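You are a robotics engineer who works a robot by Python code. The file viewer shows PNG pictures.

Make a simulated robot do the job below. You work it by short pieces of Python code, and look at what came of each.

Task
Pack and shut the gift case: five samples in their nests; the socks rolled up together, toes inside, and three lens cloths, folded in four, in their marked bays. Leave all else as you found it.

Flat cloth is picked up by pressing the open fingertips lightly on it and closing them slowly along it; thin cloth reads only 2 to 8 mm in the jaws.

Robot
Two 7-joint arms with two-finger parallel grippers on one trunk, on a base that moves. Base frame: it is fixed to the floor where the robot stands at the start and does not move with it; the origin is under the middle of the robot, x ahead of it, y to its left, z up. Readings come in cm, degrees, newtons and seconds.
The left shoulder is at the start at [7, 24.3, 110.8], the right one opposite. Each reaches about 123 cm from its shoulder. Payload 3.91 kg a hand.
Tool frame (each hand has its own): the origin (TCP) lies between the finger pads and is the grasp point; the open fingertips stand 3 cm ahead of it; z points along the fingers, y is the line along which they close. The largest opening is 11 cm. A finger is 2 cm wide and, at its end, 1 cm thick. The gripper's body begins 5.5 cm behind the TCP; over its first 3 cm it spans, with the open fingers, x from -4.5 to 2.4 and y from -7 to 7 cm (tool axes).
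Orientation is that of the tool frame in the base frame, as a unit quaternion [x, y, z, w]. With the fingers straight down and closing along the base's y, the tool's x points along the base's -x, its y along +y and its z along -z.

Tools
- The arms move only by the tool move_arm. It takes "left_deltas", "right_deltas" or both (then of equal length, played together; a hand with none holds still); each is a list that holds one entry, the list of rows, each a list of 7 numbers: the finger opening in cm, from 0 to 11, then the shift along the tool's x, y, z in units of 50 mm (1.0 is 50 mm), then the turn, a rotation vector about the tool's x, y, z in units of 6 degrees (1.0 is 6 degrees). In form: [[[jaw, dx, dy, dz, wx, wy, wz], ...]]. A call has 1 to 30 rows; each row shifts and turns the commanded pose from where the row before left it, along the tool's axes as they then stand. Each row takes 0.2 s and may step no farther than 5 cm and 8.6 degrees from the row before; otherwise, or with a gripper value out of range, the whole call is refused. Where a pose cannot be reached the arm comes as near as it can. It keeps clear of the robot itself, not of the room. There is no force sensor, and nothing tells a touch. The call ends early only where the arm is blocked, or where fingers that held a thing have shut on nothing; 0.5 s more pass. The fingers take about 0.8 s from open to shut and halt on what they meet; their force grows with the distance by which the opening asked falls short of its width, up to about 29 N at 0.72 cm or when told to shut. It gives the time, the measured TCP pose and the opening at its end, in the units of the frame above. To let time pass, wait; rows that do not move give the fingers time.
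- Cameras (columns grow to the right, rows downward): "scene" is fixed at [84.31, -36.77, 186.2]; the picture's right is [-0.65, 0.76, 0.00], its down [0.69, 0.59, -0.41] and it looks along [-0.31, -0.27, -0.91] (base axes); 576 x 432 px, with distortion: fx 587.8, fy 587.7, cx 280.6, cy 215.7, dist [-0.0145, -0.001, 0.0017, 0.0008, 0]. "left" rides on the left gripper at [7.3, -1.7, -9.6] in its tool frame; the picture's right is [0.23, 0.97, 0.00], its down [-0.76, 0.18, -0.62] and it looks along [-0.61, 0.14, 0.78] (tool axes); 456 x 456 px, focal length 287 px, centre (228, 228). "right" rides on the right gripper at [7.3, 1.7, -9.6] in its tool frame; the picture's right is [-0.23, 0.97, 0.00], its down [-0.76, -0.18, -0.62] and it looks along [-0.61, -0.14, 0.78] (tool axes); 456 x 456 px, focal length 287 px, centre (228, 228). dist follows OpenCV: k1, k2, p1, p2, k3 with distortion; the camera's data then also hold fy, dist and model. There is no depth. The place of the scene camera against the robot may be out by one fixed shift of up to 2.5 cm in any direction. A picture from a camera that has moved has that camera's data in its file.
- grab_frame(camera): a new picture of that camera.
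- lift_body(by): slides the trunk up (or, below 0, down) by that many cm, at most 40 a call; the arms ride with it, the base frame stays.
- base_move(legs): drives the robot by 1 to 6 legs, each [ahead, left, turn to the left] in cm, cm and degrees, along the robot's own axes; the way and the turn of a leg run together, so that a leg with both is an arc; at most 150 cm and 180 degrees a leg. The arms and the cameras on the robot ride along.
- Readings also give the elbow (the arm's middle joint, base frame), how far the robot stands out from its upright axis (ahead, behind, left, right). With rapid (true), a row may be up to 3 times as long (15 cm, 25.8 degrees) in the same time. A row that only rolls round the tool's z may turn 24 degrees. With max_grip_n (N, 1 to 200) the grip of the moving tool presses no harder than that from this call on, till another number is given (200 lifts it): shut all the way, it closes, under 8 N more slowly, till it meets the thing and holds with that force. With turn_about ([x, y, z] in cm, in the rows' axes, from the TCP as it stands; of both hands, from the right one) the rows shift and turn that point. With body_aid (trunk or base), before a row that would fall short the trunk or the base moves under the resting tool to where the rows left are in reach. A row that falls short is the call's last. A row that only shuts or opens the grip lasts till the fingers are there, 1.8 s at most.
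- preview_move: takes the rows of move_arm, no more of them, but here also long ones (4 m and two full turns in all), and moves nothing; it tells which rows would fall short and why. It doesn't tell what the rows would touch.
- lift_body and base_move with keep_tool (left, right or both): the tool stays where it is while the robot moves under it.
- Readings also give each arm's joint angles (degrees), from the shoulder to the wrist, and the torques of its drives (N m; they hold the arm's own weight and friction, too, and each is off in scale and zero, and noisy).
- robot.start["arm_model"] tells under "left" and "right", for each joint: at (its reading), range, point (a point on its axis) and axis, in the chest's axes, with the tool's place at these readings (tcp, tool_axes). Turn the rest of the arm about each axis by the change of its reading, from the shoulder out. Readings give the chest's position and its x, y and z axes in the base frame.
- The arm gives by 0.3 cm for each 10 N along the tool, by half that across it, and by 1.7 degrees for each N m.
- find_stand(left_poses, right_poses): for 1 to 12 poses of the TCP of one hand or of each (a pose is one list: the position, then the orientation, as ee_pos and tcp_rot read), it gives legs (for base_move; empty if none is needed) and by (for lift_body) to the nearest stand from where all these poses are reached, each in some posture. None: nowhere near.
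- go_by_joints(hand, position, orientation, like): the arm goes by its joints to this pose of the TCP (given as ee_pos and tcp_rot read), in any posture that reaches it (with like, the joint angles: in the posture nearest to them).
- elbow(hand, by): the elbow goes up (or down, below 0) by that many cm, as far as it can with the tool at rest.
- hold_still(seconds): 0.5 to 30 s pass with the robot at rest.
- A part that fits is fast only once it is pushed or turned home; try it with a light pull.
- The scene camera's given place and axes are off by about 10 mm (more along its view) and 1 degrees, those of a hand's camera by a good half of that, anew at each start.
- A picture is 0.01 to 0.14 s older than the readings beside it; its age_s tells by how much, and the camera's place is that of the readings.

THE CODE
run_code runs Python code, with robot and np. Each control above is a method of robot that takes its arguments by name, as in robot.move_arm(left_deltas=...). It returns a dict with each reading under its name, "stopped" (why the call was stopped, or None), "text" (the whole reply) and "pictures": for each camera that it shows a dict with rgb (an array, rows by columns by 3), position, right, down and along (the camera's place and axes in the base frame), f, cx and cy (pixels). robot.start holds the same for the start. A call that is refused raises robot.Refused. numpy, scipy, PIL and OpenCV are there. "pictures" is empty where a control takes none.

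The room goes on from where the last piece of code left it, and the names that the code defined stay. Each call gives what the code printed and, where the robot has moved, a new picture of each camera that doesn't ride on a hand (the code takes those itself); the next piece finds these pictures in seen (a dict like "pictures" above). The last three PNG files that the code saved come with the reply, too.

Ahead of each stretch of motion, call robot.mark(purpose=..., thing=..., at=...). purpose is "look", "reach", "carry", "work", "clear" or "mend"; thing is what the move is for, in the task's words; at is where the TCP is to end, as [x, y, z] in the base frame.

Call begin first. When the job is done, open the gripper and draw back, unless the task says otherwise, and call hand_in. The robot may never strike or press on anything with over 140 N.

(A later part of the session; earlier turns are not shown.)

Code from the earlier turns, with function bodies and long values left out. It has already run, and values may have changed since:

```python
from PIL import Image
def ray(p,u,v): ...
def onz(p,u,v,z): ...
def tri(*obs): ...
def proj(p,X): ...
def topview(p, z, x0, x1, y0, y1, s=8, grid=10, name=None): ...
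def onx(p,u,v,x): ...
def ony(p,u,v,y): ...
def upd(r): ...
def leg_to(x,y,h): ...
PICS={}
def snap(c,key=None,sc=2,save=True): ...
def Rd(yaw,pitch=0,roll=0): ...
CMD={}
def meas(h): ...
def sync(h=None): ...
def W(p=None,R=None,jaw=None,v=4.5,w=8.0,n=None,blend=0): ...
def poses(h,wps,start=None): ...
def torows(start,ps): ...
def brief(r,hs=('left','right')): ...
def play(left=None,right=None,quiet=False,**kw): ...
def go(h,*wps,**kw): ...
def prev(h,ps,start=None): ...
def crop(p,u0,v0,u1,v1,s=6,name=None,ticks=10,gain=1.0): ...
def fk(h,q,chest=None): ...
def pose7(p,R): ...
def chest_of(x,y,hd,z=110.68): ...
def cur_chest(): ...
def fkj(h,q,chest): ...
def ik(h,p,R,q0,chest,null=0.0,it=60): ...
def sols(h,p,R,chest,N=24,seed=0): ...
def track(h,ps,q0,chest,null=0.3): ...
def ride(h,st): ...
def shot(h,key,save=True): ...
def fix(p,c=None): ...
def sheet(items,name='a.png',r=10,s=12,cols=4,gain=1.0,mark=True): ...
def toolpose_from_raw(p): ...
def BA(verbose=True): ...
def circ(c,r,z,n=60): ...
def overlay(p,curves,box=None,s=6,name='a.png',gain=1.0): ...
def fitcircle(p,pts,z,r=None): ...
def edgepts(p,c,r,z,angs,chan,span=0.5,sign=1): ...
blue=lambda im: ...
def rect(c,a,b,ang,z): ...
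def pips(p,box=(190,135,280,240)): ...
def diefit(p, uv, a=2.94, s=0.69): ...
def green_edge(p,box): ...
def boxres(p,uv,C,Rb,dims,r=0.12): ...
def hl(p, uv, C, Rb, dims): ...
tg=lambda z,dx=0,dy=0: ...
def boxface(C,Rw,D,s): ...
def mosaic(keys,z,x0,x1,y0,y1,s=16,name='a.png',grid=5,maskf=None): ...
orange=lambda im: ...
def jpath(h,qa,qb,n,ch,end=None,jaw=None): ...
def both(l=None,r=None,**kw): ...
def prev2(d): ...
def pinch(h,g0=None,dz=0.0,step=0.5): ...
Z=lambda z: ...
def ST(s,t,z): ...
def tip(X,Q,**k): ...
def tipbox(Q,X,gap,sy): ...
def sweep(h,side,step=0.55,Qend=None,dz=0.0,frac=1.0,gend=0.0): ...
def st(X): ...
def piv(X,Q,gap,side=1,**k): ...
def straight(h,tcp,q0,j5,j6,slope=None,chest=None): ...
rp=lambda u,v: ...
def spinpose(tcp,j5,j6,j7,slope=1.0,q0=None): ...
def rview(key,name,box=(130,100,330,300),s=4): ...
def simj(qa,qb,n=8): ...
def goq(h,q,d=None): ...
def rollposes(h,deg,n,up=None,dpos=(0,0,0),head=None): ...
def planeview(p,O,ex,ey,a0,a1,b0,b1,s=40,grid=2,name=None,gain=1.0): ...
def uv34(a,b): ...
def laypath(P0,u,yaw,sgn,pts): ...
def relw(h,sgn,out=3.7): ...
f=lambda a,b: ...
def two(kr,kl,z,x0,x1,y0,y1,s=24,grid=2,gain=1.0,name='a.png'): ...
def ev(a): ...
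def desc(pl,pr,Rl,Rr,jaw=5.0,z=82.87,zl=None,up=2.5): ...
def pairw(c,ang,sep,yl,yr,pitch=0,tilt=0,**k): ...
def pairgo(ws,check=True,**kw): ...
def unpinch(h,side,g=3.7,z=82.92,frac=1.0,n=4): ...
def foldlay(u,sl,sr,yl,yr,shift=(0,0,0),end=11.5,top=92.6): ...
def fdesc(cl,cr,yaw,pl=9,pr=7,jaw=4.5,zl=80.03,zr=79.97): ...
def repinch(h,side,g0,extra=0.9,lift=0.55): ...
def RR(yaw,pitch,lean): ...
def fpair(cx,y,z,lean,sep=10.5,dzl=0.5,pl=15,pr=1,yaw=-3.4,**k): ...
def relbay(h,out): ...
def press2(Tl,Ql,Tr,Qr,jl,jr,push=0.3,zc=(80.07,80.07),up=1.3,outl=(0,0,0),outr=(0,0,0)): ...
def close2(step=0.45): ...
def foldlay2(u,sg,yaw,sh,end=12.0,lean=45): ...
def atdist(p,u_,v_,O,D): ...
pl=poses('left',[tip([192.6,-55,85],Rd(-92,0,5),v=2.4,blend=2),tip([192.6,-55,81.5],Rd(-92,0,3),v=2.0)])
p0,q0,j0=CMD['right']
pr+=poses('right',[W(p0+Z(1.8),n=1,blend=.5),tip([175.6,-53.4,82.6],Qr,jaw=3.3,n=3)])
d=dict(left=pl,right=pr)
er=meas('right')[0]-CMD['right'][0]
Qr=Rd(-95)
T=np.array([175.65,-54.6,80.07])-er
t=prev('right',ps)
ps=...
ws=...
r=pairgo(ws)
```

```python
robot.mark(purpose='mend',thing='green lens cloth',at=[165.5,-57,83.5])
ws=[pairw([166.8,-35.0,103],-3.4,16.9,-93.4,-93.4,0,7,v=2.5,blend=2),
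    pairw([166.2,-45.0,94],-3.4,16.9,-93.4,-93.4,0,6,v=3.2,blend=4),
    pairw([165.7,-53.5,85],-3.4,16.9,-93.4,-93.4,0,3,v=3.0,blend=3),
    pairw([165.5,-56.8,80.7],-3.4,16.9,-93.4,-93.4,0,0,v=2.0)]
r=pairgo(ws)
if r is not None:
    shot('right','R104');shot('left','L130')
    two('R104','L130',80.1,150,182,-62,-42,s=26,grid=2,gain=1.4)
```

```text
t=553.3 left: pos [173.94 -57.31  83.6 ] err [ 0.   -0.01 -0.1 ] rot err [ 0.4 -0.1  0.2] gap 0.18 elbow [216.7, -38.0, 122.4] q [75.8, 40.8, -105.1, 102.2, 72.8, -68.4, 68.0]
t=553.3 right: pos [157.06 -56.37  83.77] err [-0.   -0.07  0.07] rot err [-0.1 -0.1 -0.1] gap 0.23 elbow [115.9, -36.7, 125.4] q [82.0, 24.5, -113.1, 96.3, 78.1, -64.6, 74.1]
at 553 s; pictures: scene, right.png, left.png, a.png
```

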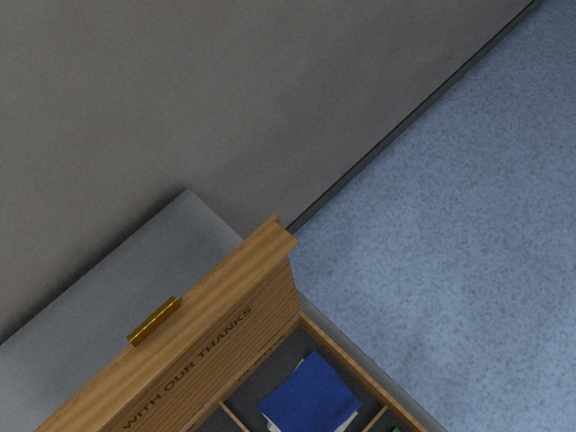

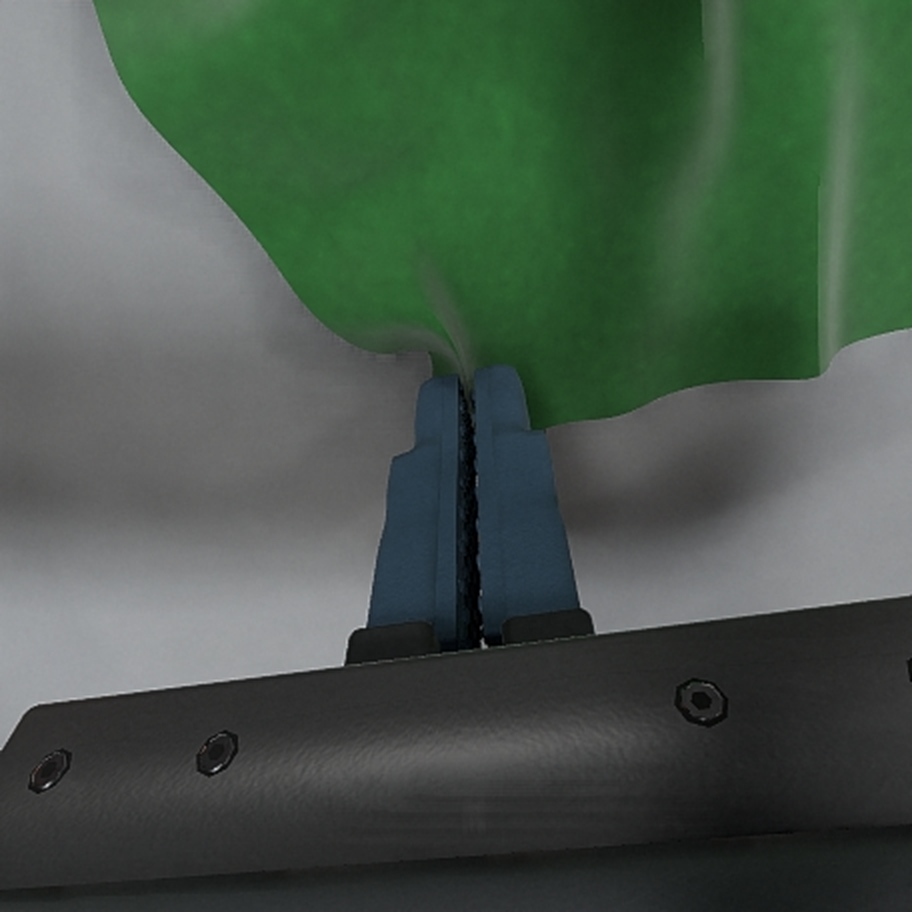

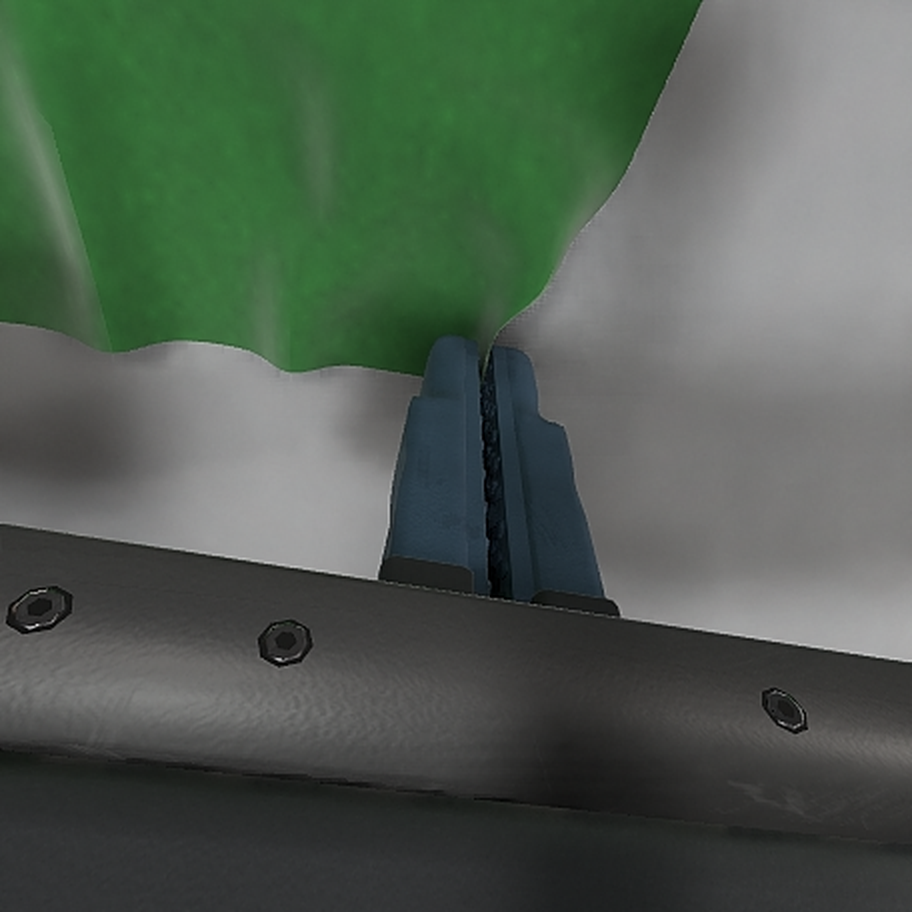

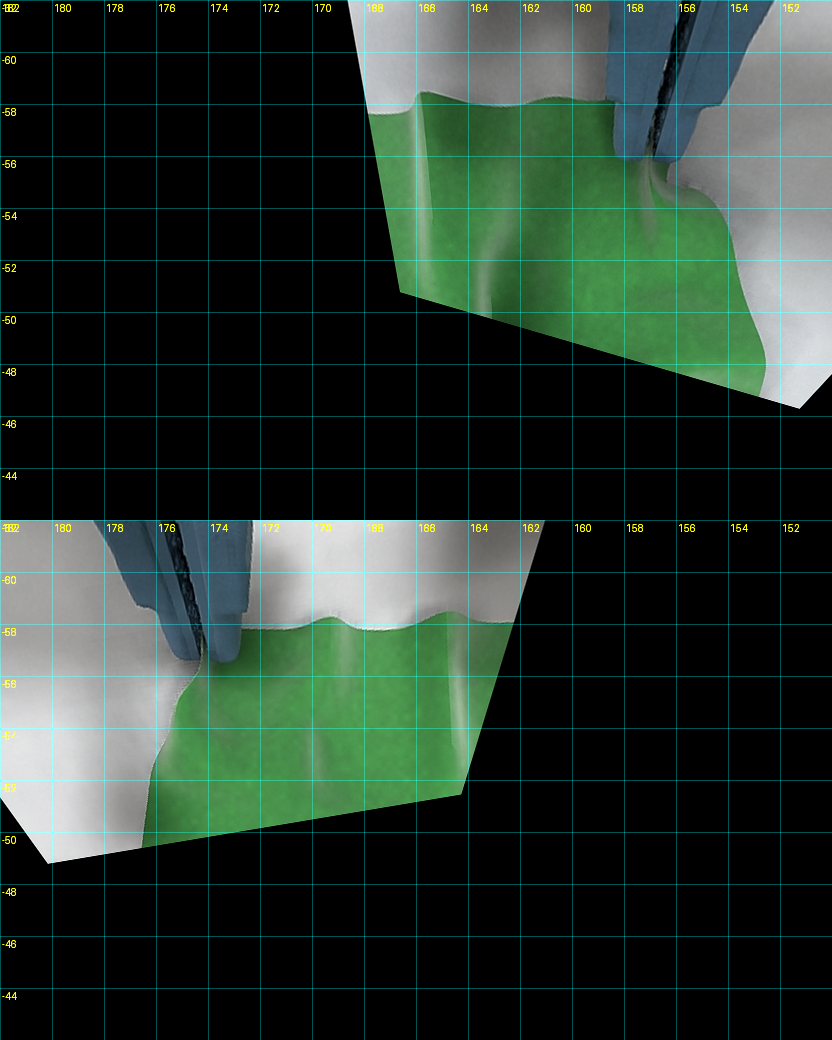

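```python
robot.mark(purpose='clear',thing='green lens cloth',at=[165.5,-46,100])
r=pairgo([pairw([165.5,-56.9,80.2],-3.4,18.0,-93.4,-93.4,0,0,n=2)])
d=dict(left=unpinch('left',-1,g=3.6,z=82.98),right=unpinch('right',1,g=3.6,z=82.86))
t=prev2(d);print(t)
if 'short' not in t:
    play(**d)
    pl=CMD['left'][0];pr=CMD['right'][0]
    d=both([W(pl+Z(3),n=1,blend=1),tip([174.5,-50,96],Rd(-93.4),jaw=4.6,v=4.2)],[W(pr+Z(3),n=1,blend=1),tip([156.5,-41,96],Rd(-93.4),jaw=4.6,v=4.2)])
    t=prev2(d);print(t)
    if 'short' not in t:
        play(**d)
        shot('right','R105');shot('left','L131')
        two('R105','L131',80.1,148,182,-62,-28,s=18,grid=2,gain=1.4)
```

```text
t=554.2 left: pos [174.47 -57.46  83.14] err [-0.01 -0.03 -0.06] rot err [ 0.4 -0.1  0.2] gap 0.18 elbow [216.8, -38.0, 122.6] q [76.4, 41.0, -106.2, 101.9, 73.1, -67.5, 67.6]
t=554.2 right: pos [156.48 -56.39  83.28] err [-0.04 -0.02  0.08] rot err [-0.1 -0.2 -0.1] gap 0.23 elbow [115.6, -36.5, 125.1] q [81.8, 24.9, -113.2, 96.3, 77.9, -64.3, 73.7]
every row is in reach
t=555.6 left: pos [176.15 -57.59  83.05] err [-0.03 -0.06  0.07] rot err [0.4 0.1 0.1] gap 3.61 elbow [218.0, -37.2, 122.6] q [76.1, 42.4, -106.0, 101.9, 73.2, -67.2, 66.2]
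t=555.6 right: pos [154.89 -56.3   83.04] err [ 0.07 -0.03  0.18] rot err [-0.1 -0.1 -0.2] gap 3.59 elbow [114.4, -35.9, 125.0] q [81.5, 26.4, -113.2, 96.6, 77.6, -64.1, 72.6]
every row is in reach
t=558.3 left: pos [174.51 -49.94  98.92] err [ 0.01  0.06 -0.08] rot err [-0.1  0.1  0.1] gap 4.69 elbow [221.5, -35.9, 129.8] q [85.2, 47.2, -102.3, 119.3, 78.7, -77.9, 75.6]
t=558.3 right: pos [156.47 -40.95  99.05] err [-0.03  0.05  0.05] rot err [-0.1  0.2 -0.1] gap 4.71 elbow [109.2, -33.6, 134.1] q [91.8, 32.7, -110.8, 123.7, 79.6, -72.6, 90.2]
at 558 s; pictures: scene, right.png, left.png, a.png
```

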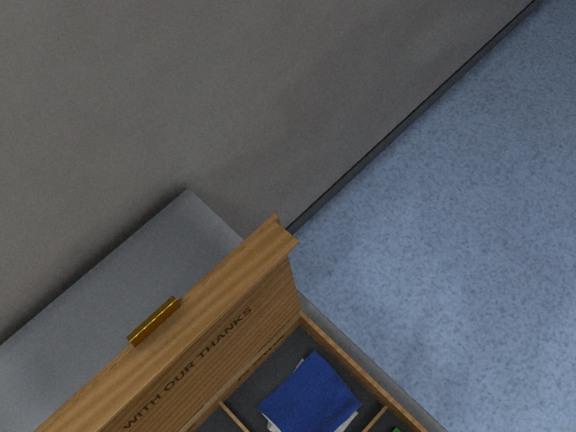

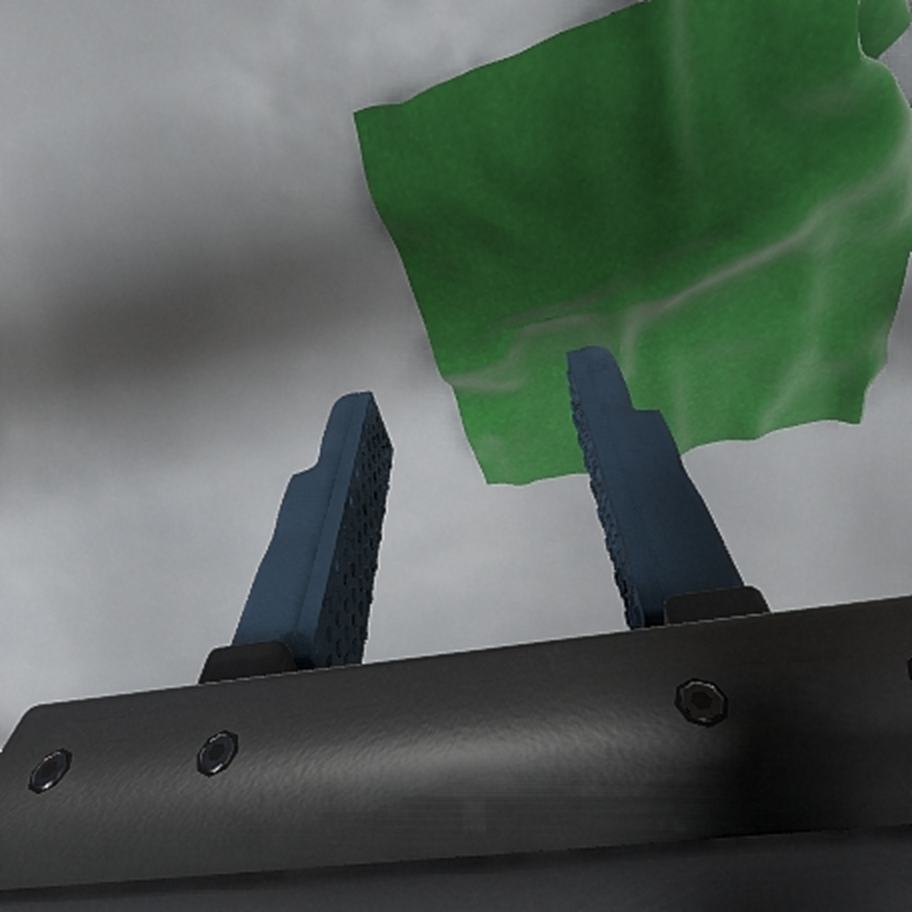

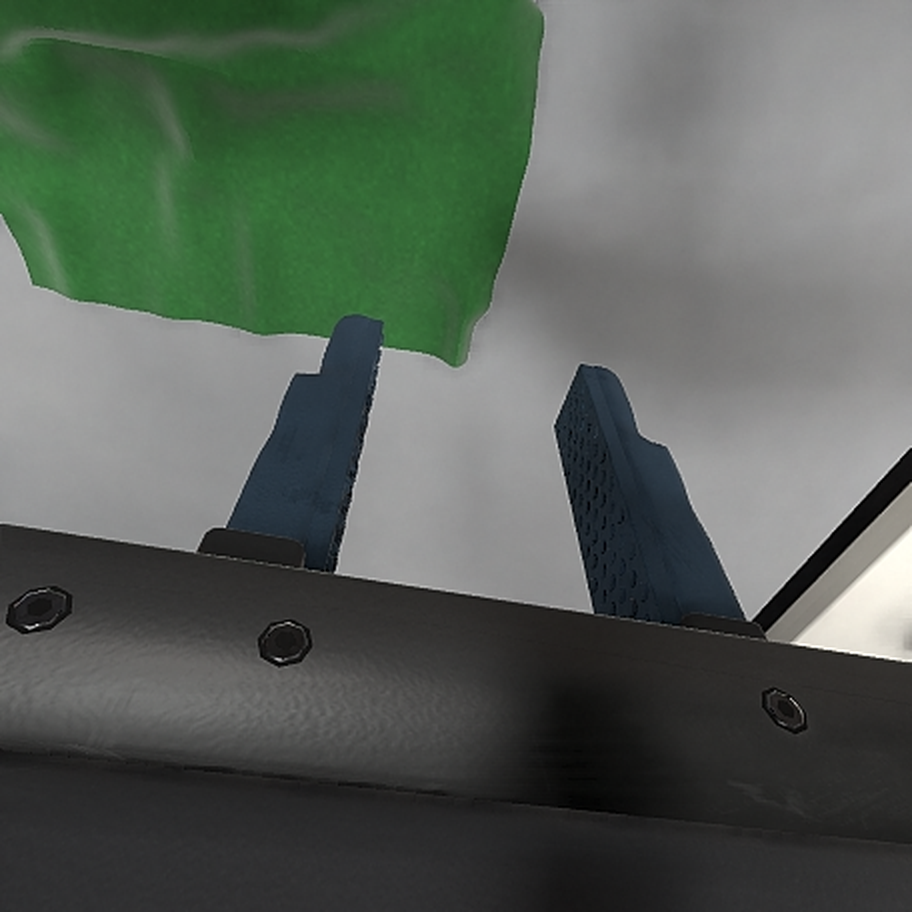

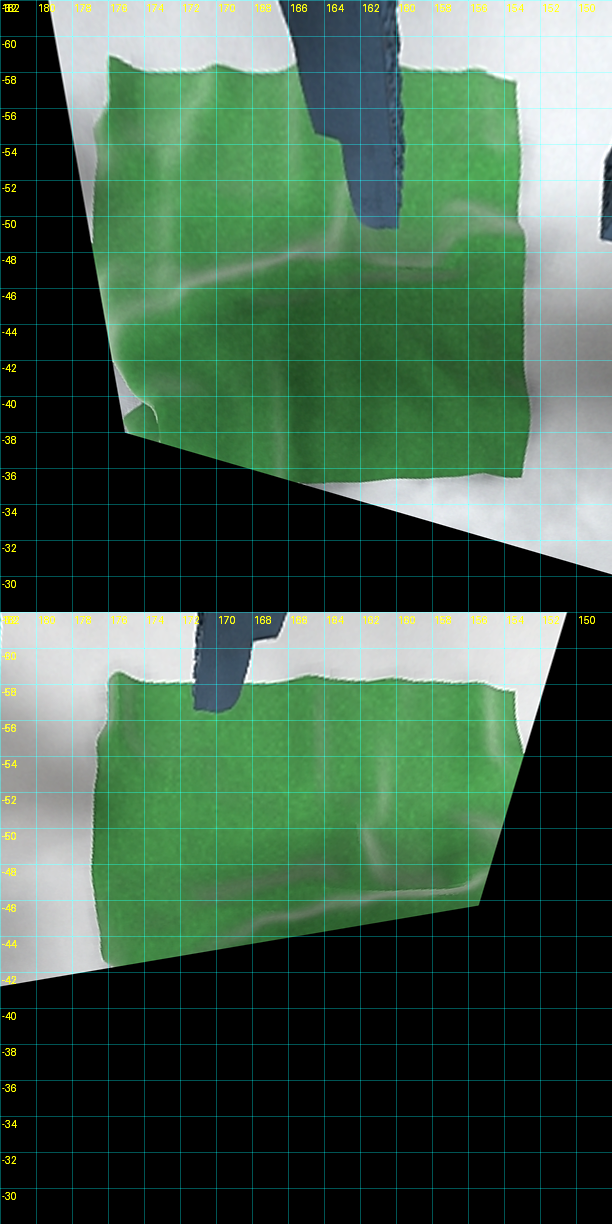

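```python
robot.mark(purpose='mend',thing='green lens cloth',at=[176,-35,94])
d=both([tip([176.5,-34.5,91],Rd(-93.4),v=4.2)],[tip([160,-37,92],Rd(-93.4),v=4.2)])
t=prev2(d);print(t)
if 'short' not in t:
    play(**d)
    shot('right','R106');shot('left','L132')
    two('R106','L132',80.1,160,182,-48,-30,s=32,grid=2,gain=1.5)
```

```text
every row is in reach
t=560.2 left: pos [176.55 -34.48  93.95] err [ 0.05  0.02 -0.05] rot err [-0.1  0.1  0.1] gap 4.69 elbow [224.8, -32.6, 126.3] q [79.8, 51.6, -108.0, 135.4, 66.0, -77.0, 89.6]
t=560.2 right: pos [160.03 -36.96  95.08] err [0.03 0.04 0.08] rot err [-0.1  0.2 -0.1] gap 4.71 elbow [112.6, -35.6, 130.8] q [88.1, 28.5, -112.3, 125.0, 74.5, -72.1, 97.2]
at 560 s; pictures: scene, right.png, left.png, a.png
```

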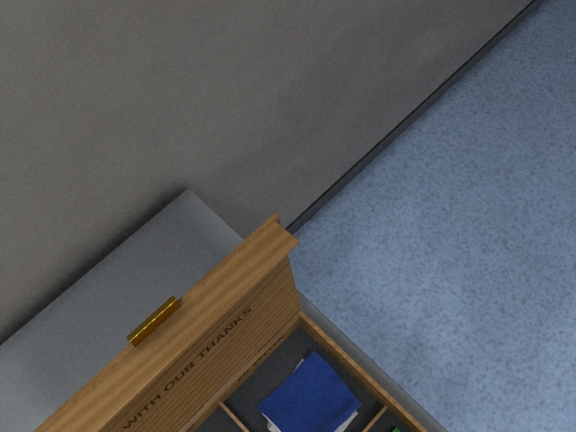

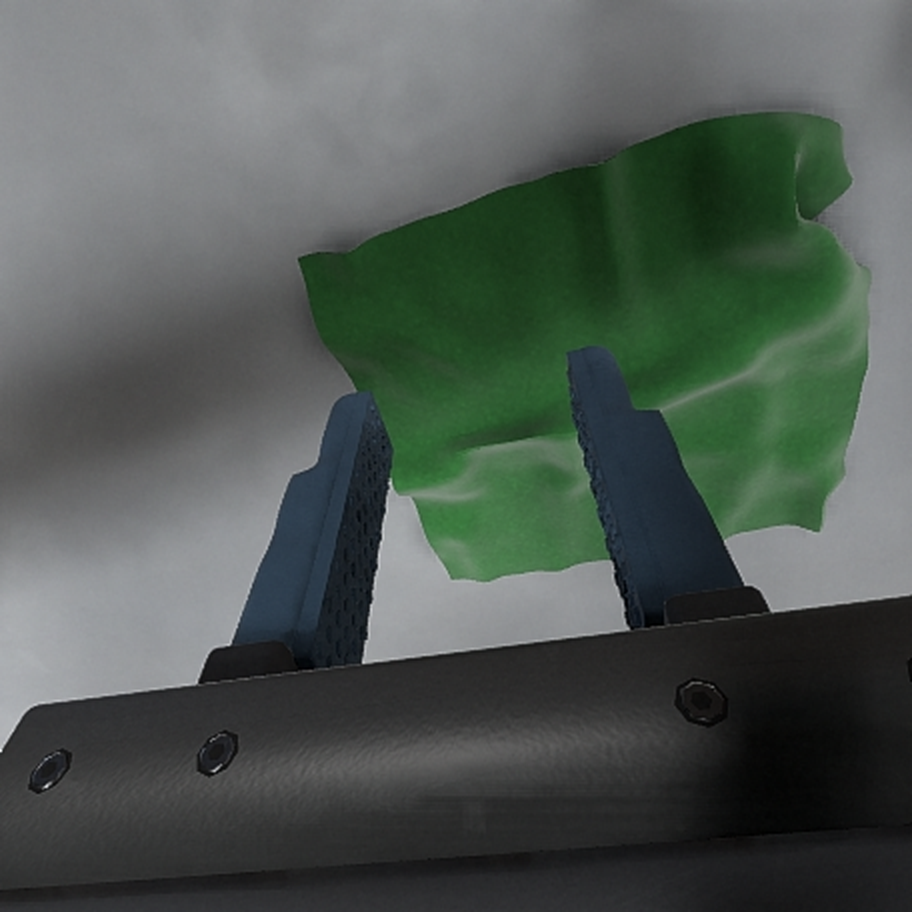

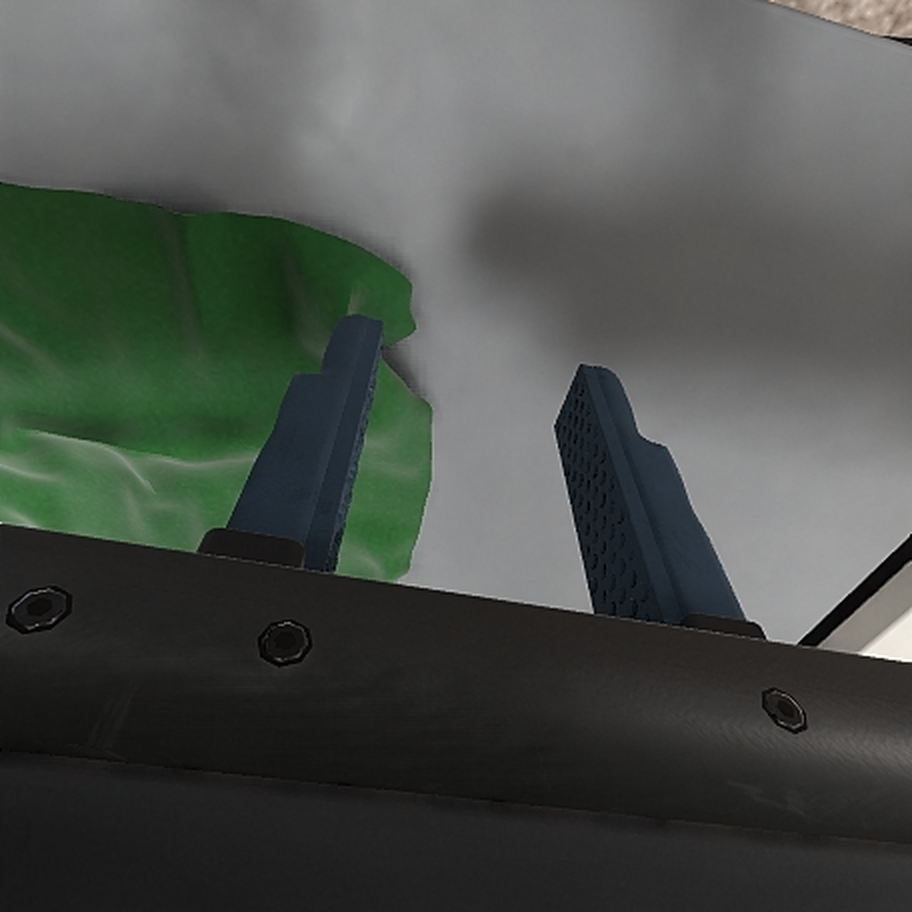

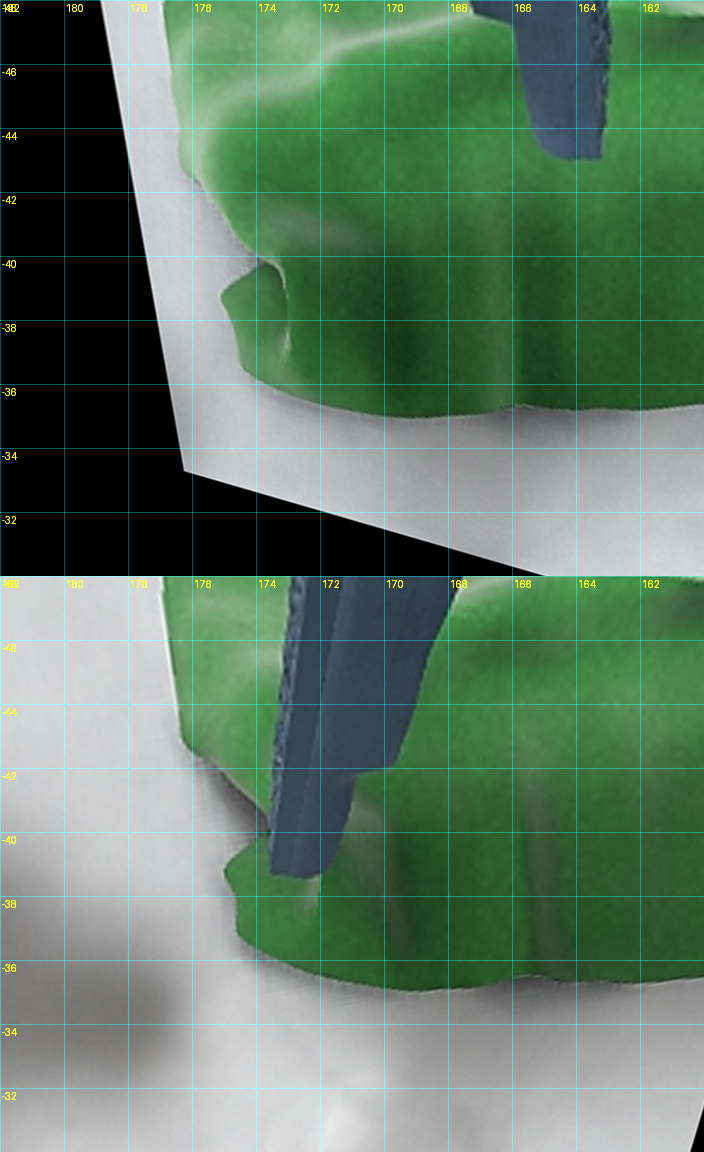

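```python
a=crop(PICS['R106'],360,45,445,155,s=8,gain=1.9);b=crop(PICS['L132'],140,100,225,210,s=8,gain=2.0)
im=Image.new('RGB',(a.size[0]+b.size[0],880));im.paste(a,(0,0));im.paste(b,(a.size[0],0));im.save('a.png')
R=PICS['R106'];L=PICS['L132']
print(tri((R,852/2,181/2),(L,415/2,327/2)),tri((R,841/2,126/2),(L,411/2,286/2)),tri((R,866/2,268/2),(L,431/2,404/2)))
```

```text
(array([174.95, -38.58,  80.37]), [0.0, 0.0]) (array([174.53, -36.72,  80.08]), [0.16, 0.16]) (array([176.21, -42.66,  79.96]), [0.03, 0.03])
at 560 s; pictures: a.png
```

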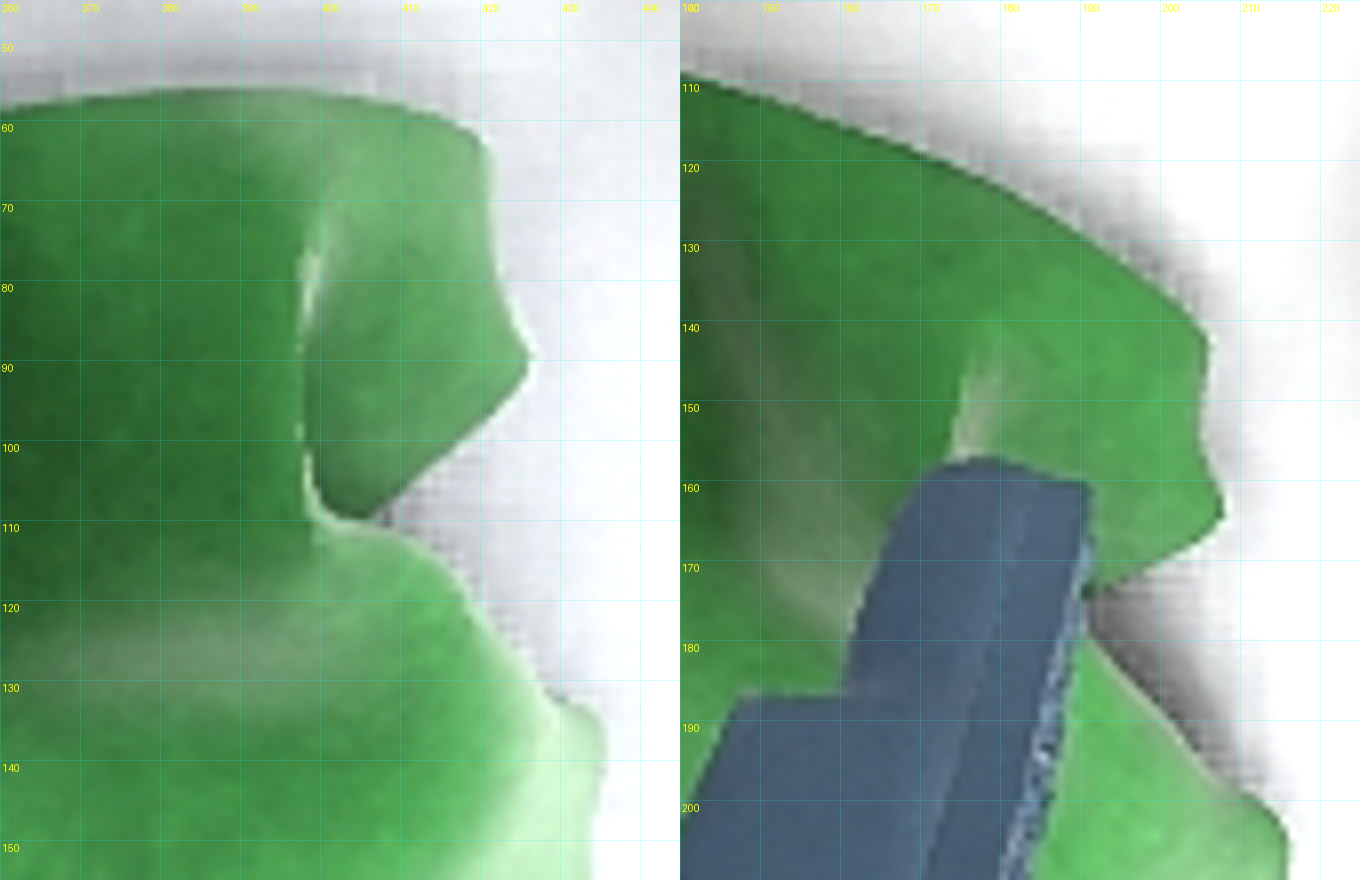

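```python
print([j['range'] for j in robot.start['arm_model']['left']['joints']] if 'joints' in robot.start['arm_model']['left'] else robot.start['arm_model']['left'])
import copy
def virt(path):
    """preview list of (left pose, right pose) pairs"""
    return robot.preview_move(left_deltas=[torows(CMD['left'],[a for a,b in path])],right_deltas=[torows(CMD['right'],[b for a,b in path])])['text']
def P3(w,j=0.0): return (w['p'],w['R'],j)
yw=-90.5
def foldpath(Bl,Br,yw,sg=-1,u=None,end=12,lean=45):
    u=ev(yw-90) if u is None else u
    out=[]
    for a,z,t in((0,80.1,0),(0,93.2,0),(-3,92.6,0),(1.8,89.8,10),(7.3,84.3,lean*.65),(end,81.2,lean)):
        out.append(tuple(P3(tip(np.array([B[0],B[1],z])+u*a,Rd(yw,0,sg*t))) for B in (Bl,Br)))
    return out
p0=[(P3(tip([176.9,-37.9,80.1],Rd(-93)),4.6),P3(tip([165.4,-55.7,80.1],Rd(yw)),4.6))]
print('left front:',virt(p0+foldpath([165.6,-37],[165.4,-55.7],yw)))
```

```text
{'at': [115.34, 16.1, -88.06, 90.28, -65.61, 98.23, -103.45], 'range': [[-66.0, 170.0], [-23.0, 147.0], [-147.0, 147.0], [2.0, 144.0], [-164.0, 164.0], [-115.0, 115.0], [-172.0, 172.0]], 'point': [[6.31, 16.02, 0.05], [6.31, 24.69, 0.02], [20.36, 29.21, 6.76], [54.01, 36.21, 23.06], [60.91, 21.87, 27.04], [68.74, -10.75, 32.21], [68.8, -10.79, 26.71]], 'axis': [[0.0, -1.0, 0.0039], [-0.4335, 0.0036, 0.9011], [-0.8658, -0.2789, -0.4154], [0.4418, -0.0361, -0.8964], [-0.2308, 0.961, -0.1524], [0.972, 0.2348, 0.0089], [-0.0108, 0.0071, 0.9999]], 'slides': [False, False, False, False, False, False, False], 'tcp': [68.95, -10.88, 13.21], 'tool_axes': [[-0.9999, -0.0022, -0.0108], [-0.0022, 1.0, -0.0071], [0.0108, -0.0071, -0.9999]]}
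left front: every row is in reach
at 560 s; pictures: scene
```

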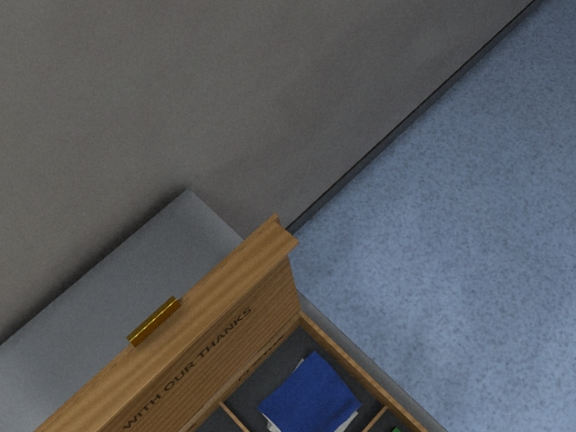

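```python
def fing(X,Q,gap,side,**k): return W(np.array(X,float)-Q.apply([0,side*(gap/2+0.5),3]),Q,jaw=gap,**k)
yw=-90.5
robot.mark(purpose='mend',thing='green lens cloth',at=[177,-38,83])
Ql=Rd(-108);Qr=Rd(yw)
Xl=np.array([174.35,-38.15,80.07]);Tr=np.array([165.5,-55.7,80.07])
d=both([fing(Xl+Z(5)+[1.0,1.5,0],Rd(-104),4.6,-1,v=4.2,blend=2),fing(Xl+Z(1.5),Ql,4.6,-1,v=3)],[tip([162.5,-52,86],Qr,jaw=4.6,v=4.2,blend=3),tip(Tr+Z(1.5),Qr,jaw=4.6,v=3)])
t=prev2(d);print(t)
if 'short' not in t:
    play(**d)
    el=meas('left')[0]-CMD['left'][0];er=meas('right')[0]-CMD['right'][0]
    play(**both([fing(Xl-el-Z(0.22),Ql,4.6,-1,n=2)],[tip(Tr-er-Z(0.3),Qr,n=2)]))
    shot('left','L133')
    X2=np.array([176.4,-34.6,80.07])
    ps=poses('left',[fing(X2-el-Z(0.22),Rd(-76),4.6,-1,n=7)])
    t=prev('left',ps);print(t)
    if 'short' not in t:
        play(left=ps)
        shot('left','L134');shot('right','R107')
```

```text
every row is in reach
t=562.2 left: pos [177.07 -38.94  84.51] err [ 0.06  0.08 -0.06] rot err [-0.2 -0.1 -0. ] gap 4.69 elbow [223.0, -33.49, 123.2] q [75.8, 48.8, -112.4, 125.0, 61.1, -69.8, 70.9]
t=562.2 right: pos [165.54 -55.61  84.74] err [0.04 0.09 0.17] rot err [-0.2  0.   0.1] gap 4.71 elbow [122.2, -39.3, 124.8] q [81.5, 17.4, -111.6, 94.0, 78.9, -66.4, 75.8]
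t=563.4 left: pos [176.94 -39.02  83.06] err [-0.02  0.07  0.15] rot err [ 0.2 -0.   0.1] gap 4.67 elbow [222.7, -33.5, 122.3] q [74.6, 48.3, -112.5, 123.6, 60.4, -68.7, 70.4]
t=563.4 right: pos [165.52 -55.75  83.02] err [0.06 0.04 0.42] rot err [-0.1 -0.2  0.1] gap 4.6 elbow [122.8, -39.3, 124.0] q [80.7, 16.7, -112.5, 92.5, 78.3, -65.2, 75.5]
every row is in reach
t=565.2 left: pos [179.02 -34.03  83.05] err [-0.04 -0.03  0.14] rot err [0.4 0.1 0.4] gap 4.71 elbow [225.9, -29.7, 119.9] q [68.7, 52.8, -108.9, 129.2, 55.3, -71.7, 103.4]
at 565 s; pictures: scene, left.png, right.png
```

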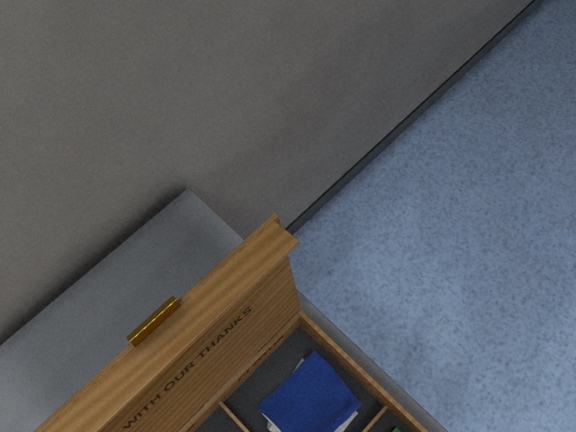

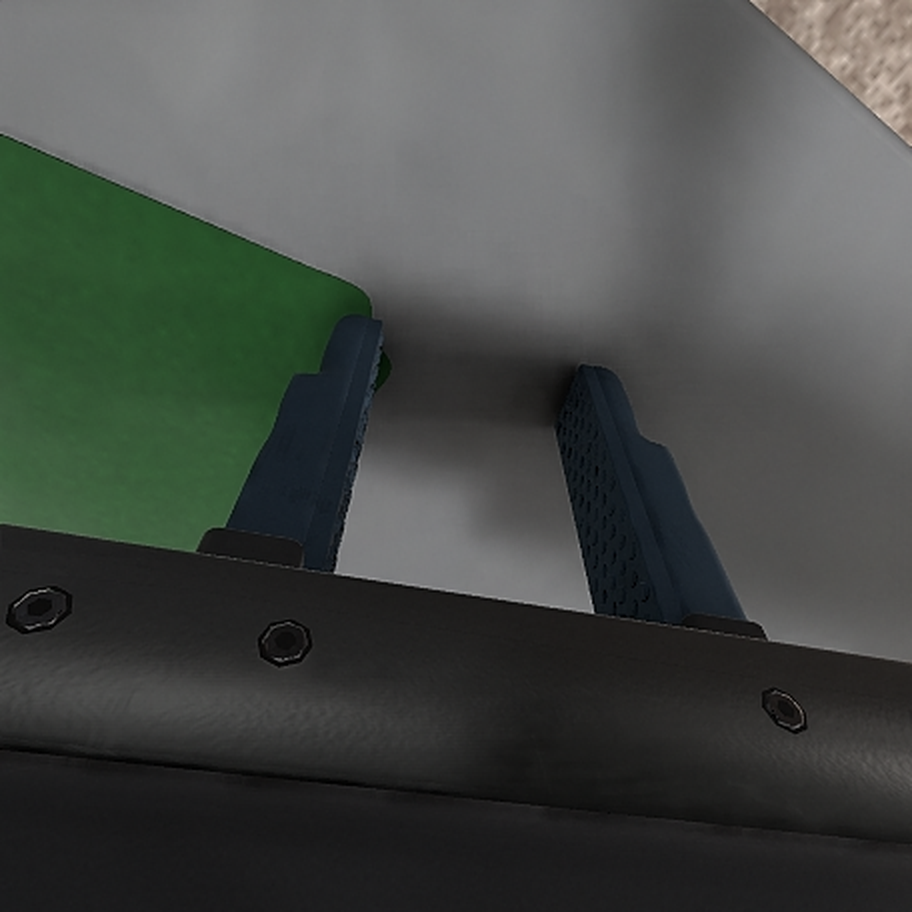

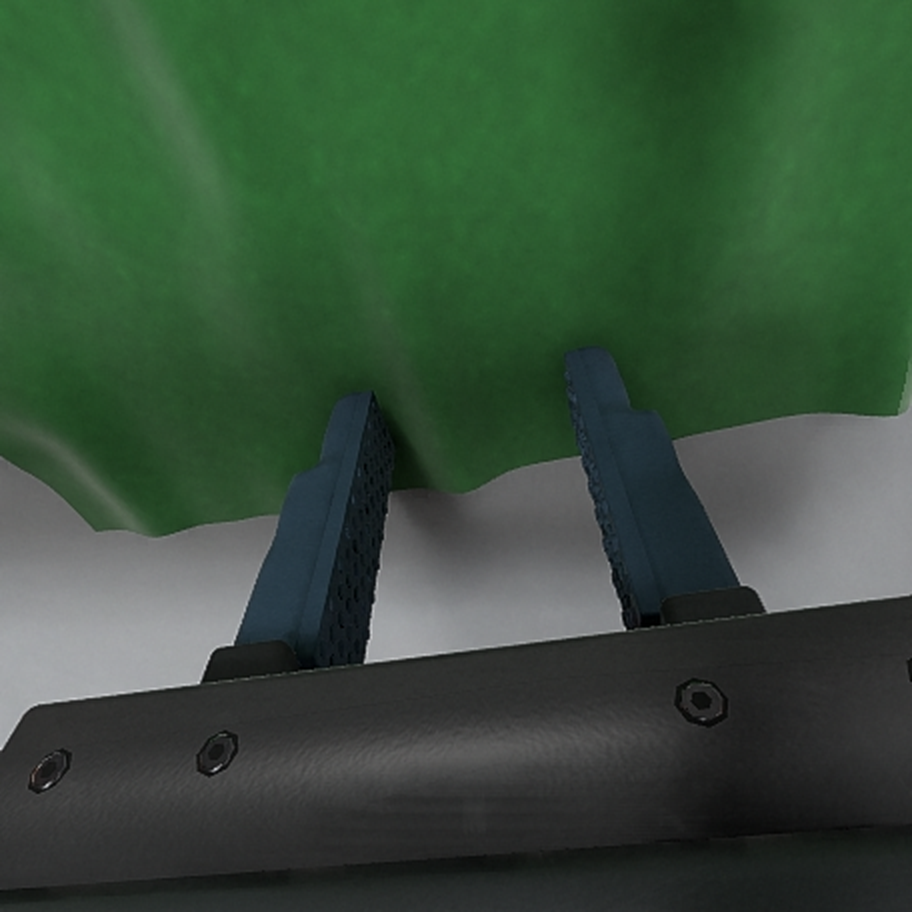

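```python
robot.mark(purpose='reach',thing='green lens cloth',at=[165.6,-36.5,83])
p=CMD['left'][0]
ps=poses('left',[W(p+Z(2.5),n=1,blend=1),tip([172,-32,88],Rd(-85),v=4.2,blend=3),tip([167,-32.5,90],Rd(yw),v=3.5)])
t=prev('left',ps);print(t)
if 'short' not in t:
    play(left=ps)
    shot('left','L135');shot('right','R108',False)
    two('R108','L135',80.1,149,181,-62,-30,s=20,grid=2,gain=1.5)
```

```text
every row is in reach
t=567.2 left: pos [167.03 -32.49  92.88] err [ 0.03  0.01 -0.12] rot err [ 0.  0. -0.] gap 4.69 elbow [215.6, -38.6, 122.0] q [75.5, 39.4, -104.7, 132.8, 64.8, -80.9, 101.9]
at 567 s; pictures: scene, left.png, a.png
```

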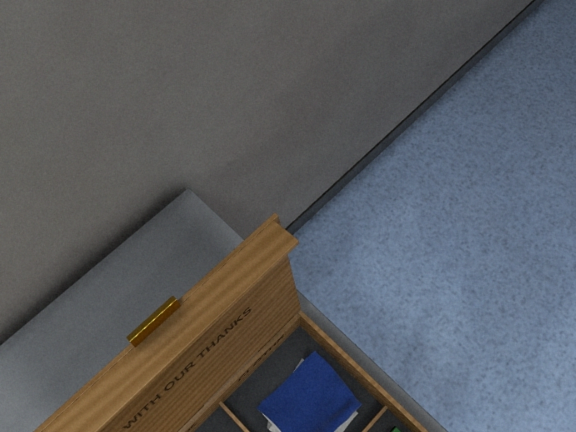

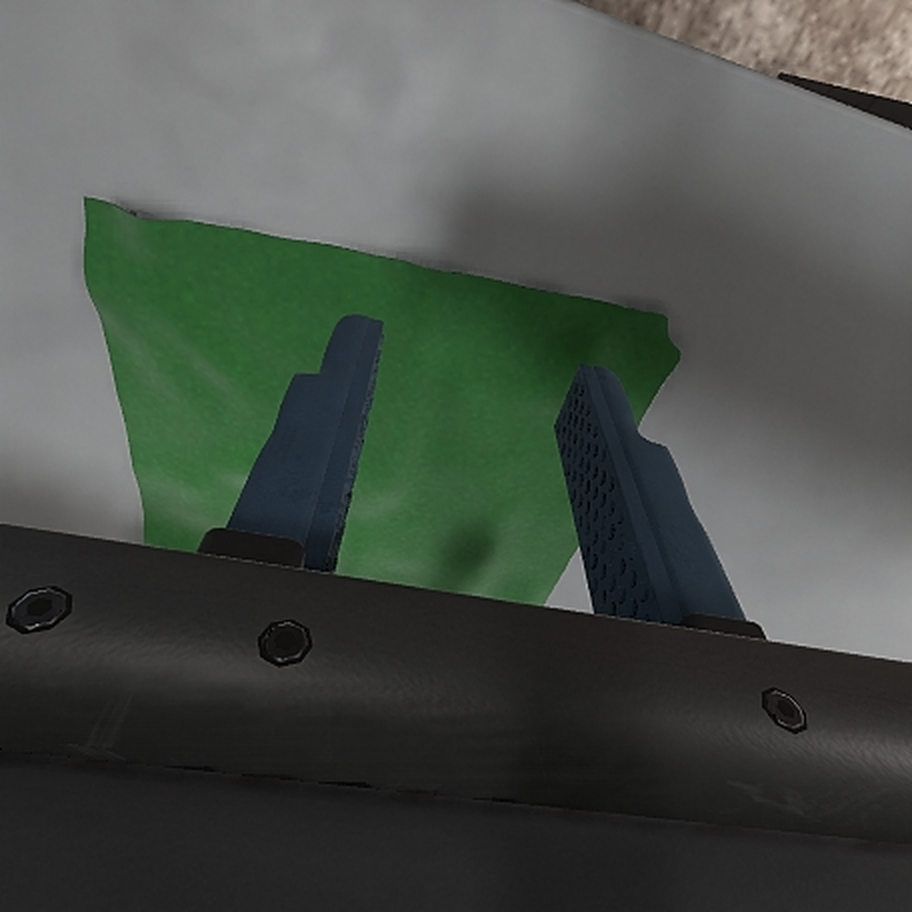

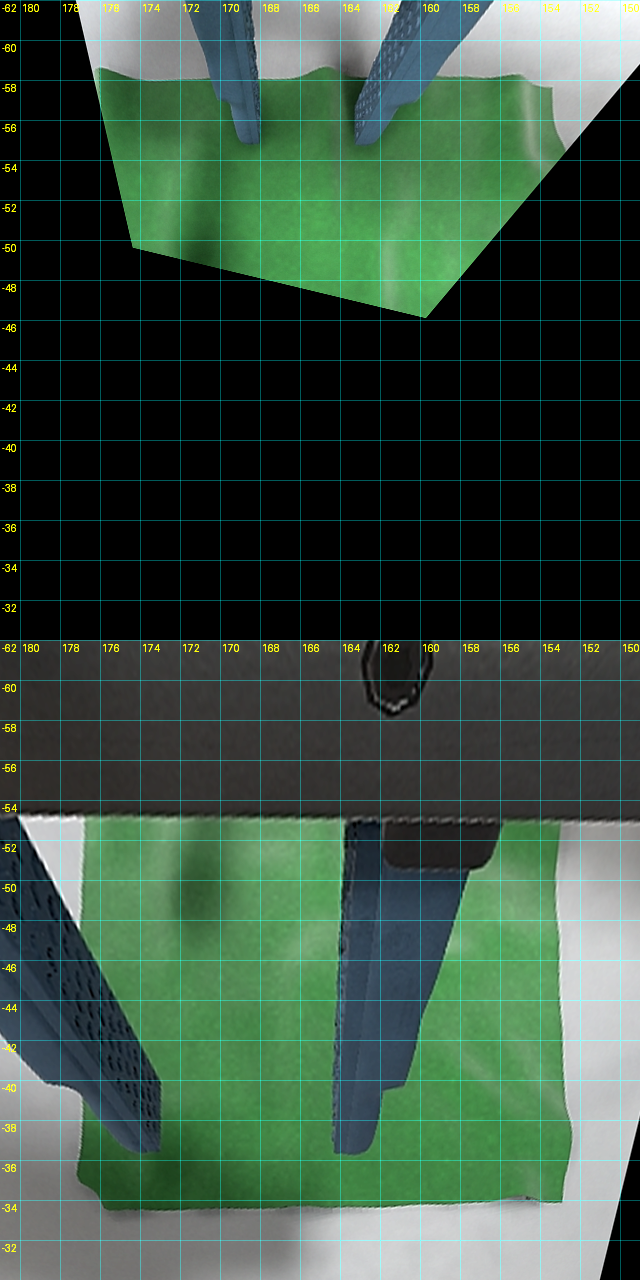

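```python
robot.mark(purpose='reach',thing='green lens cloth',at=[165.45,-36.1,83])
Ql=Rd(yw);Tl=np.array([165.45,-36.15,80.07])
ps=poses('left',[tip(Tl+Z(1.3),Ql,jaw=4.6,v=4.0)])
t=prev('left',ps);print(t)
if 'short' not in t:
    play(left=ps)
    el=meas('left')[0]-CMD['left'][0]
    play(left=poses('left',[tip(Tl-el-Z(0.35),Ql,n=2)]))
    shot('left','L136',False)
    close2()
    shot('left','L137');shot('right','R109')
    two('R109','L137',80.1,149,181,-62,-30,s=20,grid=2,gain=1.5)
```

```text
every row is in reach
t=568.4 left: pos [165.45 -36.12  84.23] err [ 0.    0.03 -0.14] rot err [ 0.  0. -0.] gap 4.69 elbow [213.2, -38.8, 118.2] q [71.3, 36.3, -107.8, 123.0, 60.2, -75.4, 97.9]
t=569.5 left: pos [165.38 -36.11  83.06] err [-0.07  0.07  0.2 ] rot err [0.  0.2 0.1] gap 4.32 elbow [213.0, -38.7, 117.5] q [70.4, 36.1, -108.0, 122.0, 59.5, -74.9, 97.5]
t=574.5 left: pos [165.43 -36.18  83.06] err [-0.02  0.    0.2 ] rot err [ 0.1 -0.1  0.3] gap 0.18 elbow [213.1, -38.6, 117.4] q [70.3, 36.2, -107.9, 122.1, 59.2, -74.9, 97.2]
t=574.5 right: pos [165.52 -55.82  83.02] err [ 0.06 -0.03  0.42] rot err [-0.  -0.2  0.1] gap 0.18 elbow [122.9, -39.31, 123.9] q [80.6, 16.6, -112.4, 92.4, 78.4, -65.5, 75.5]
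at 575 s; pictures: scene, left.png, right.png, a.png
```

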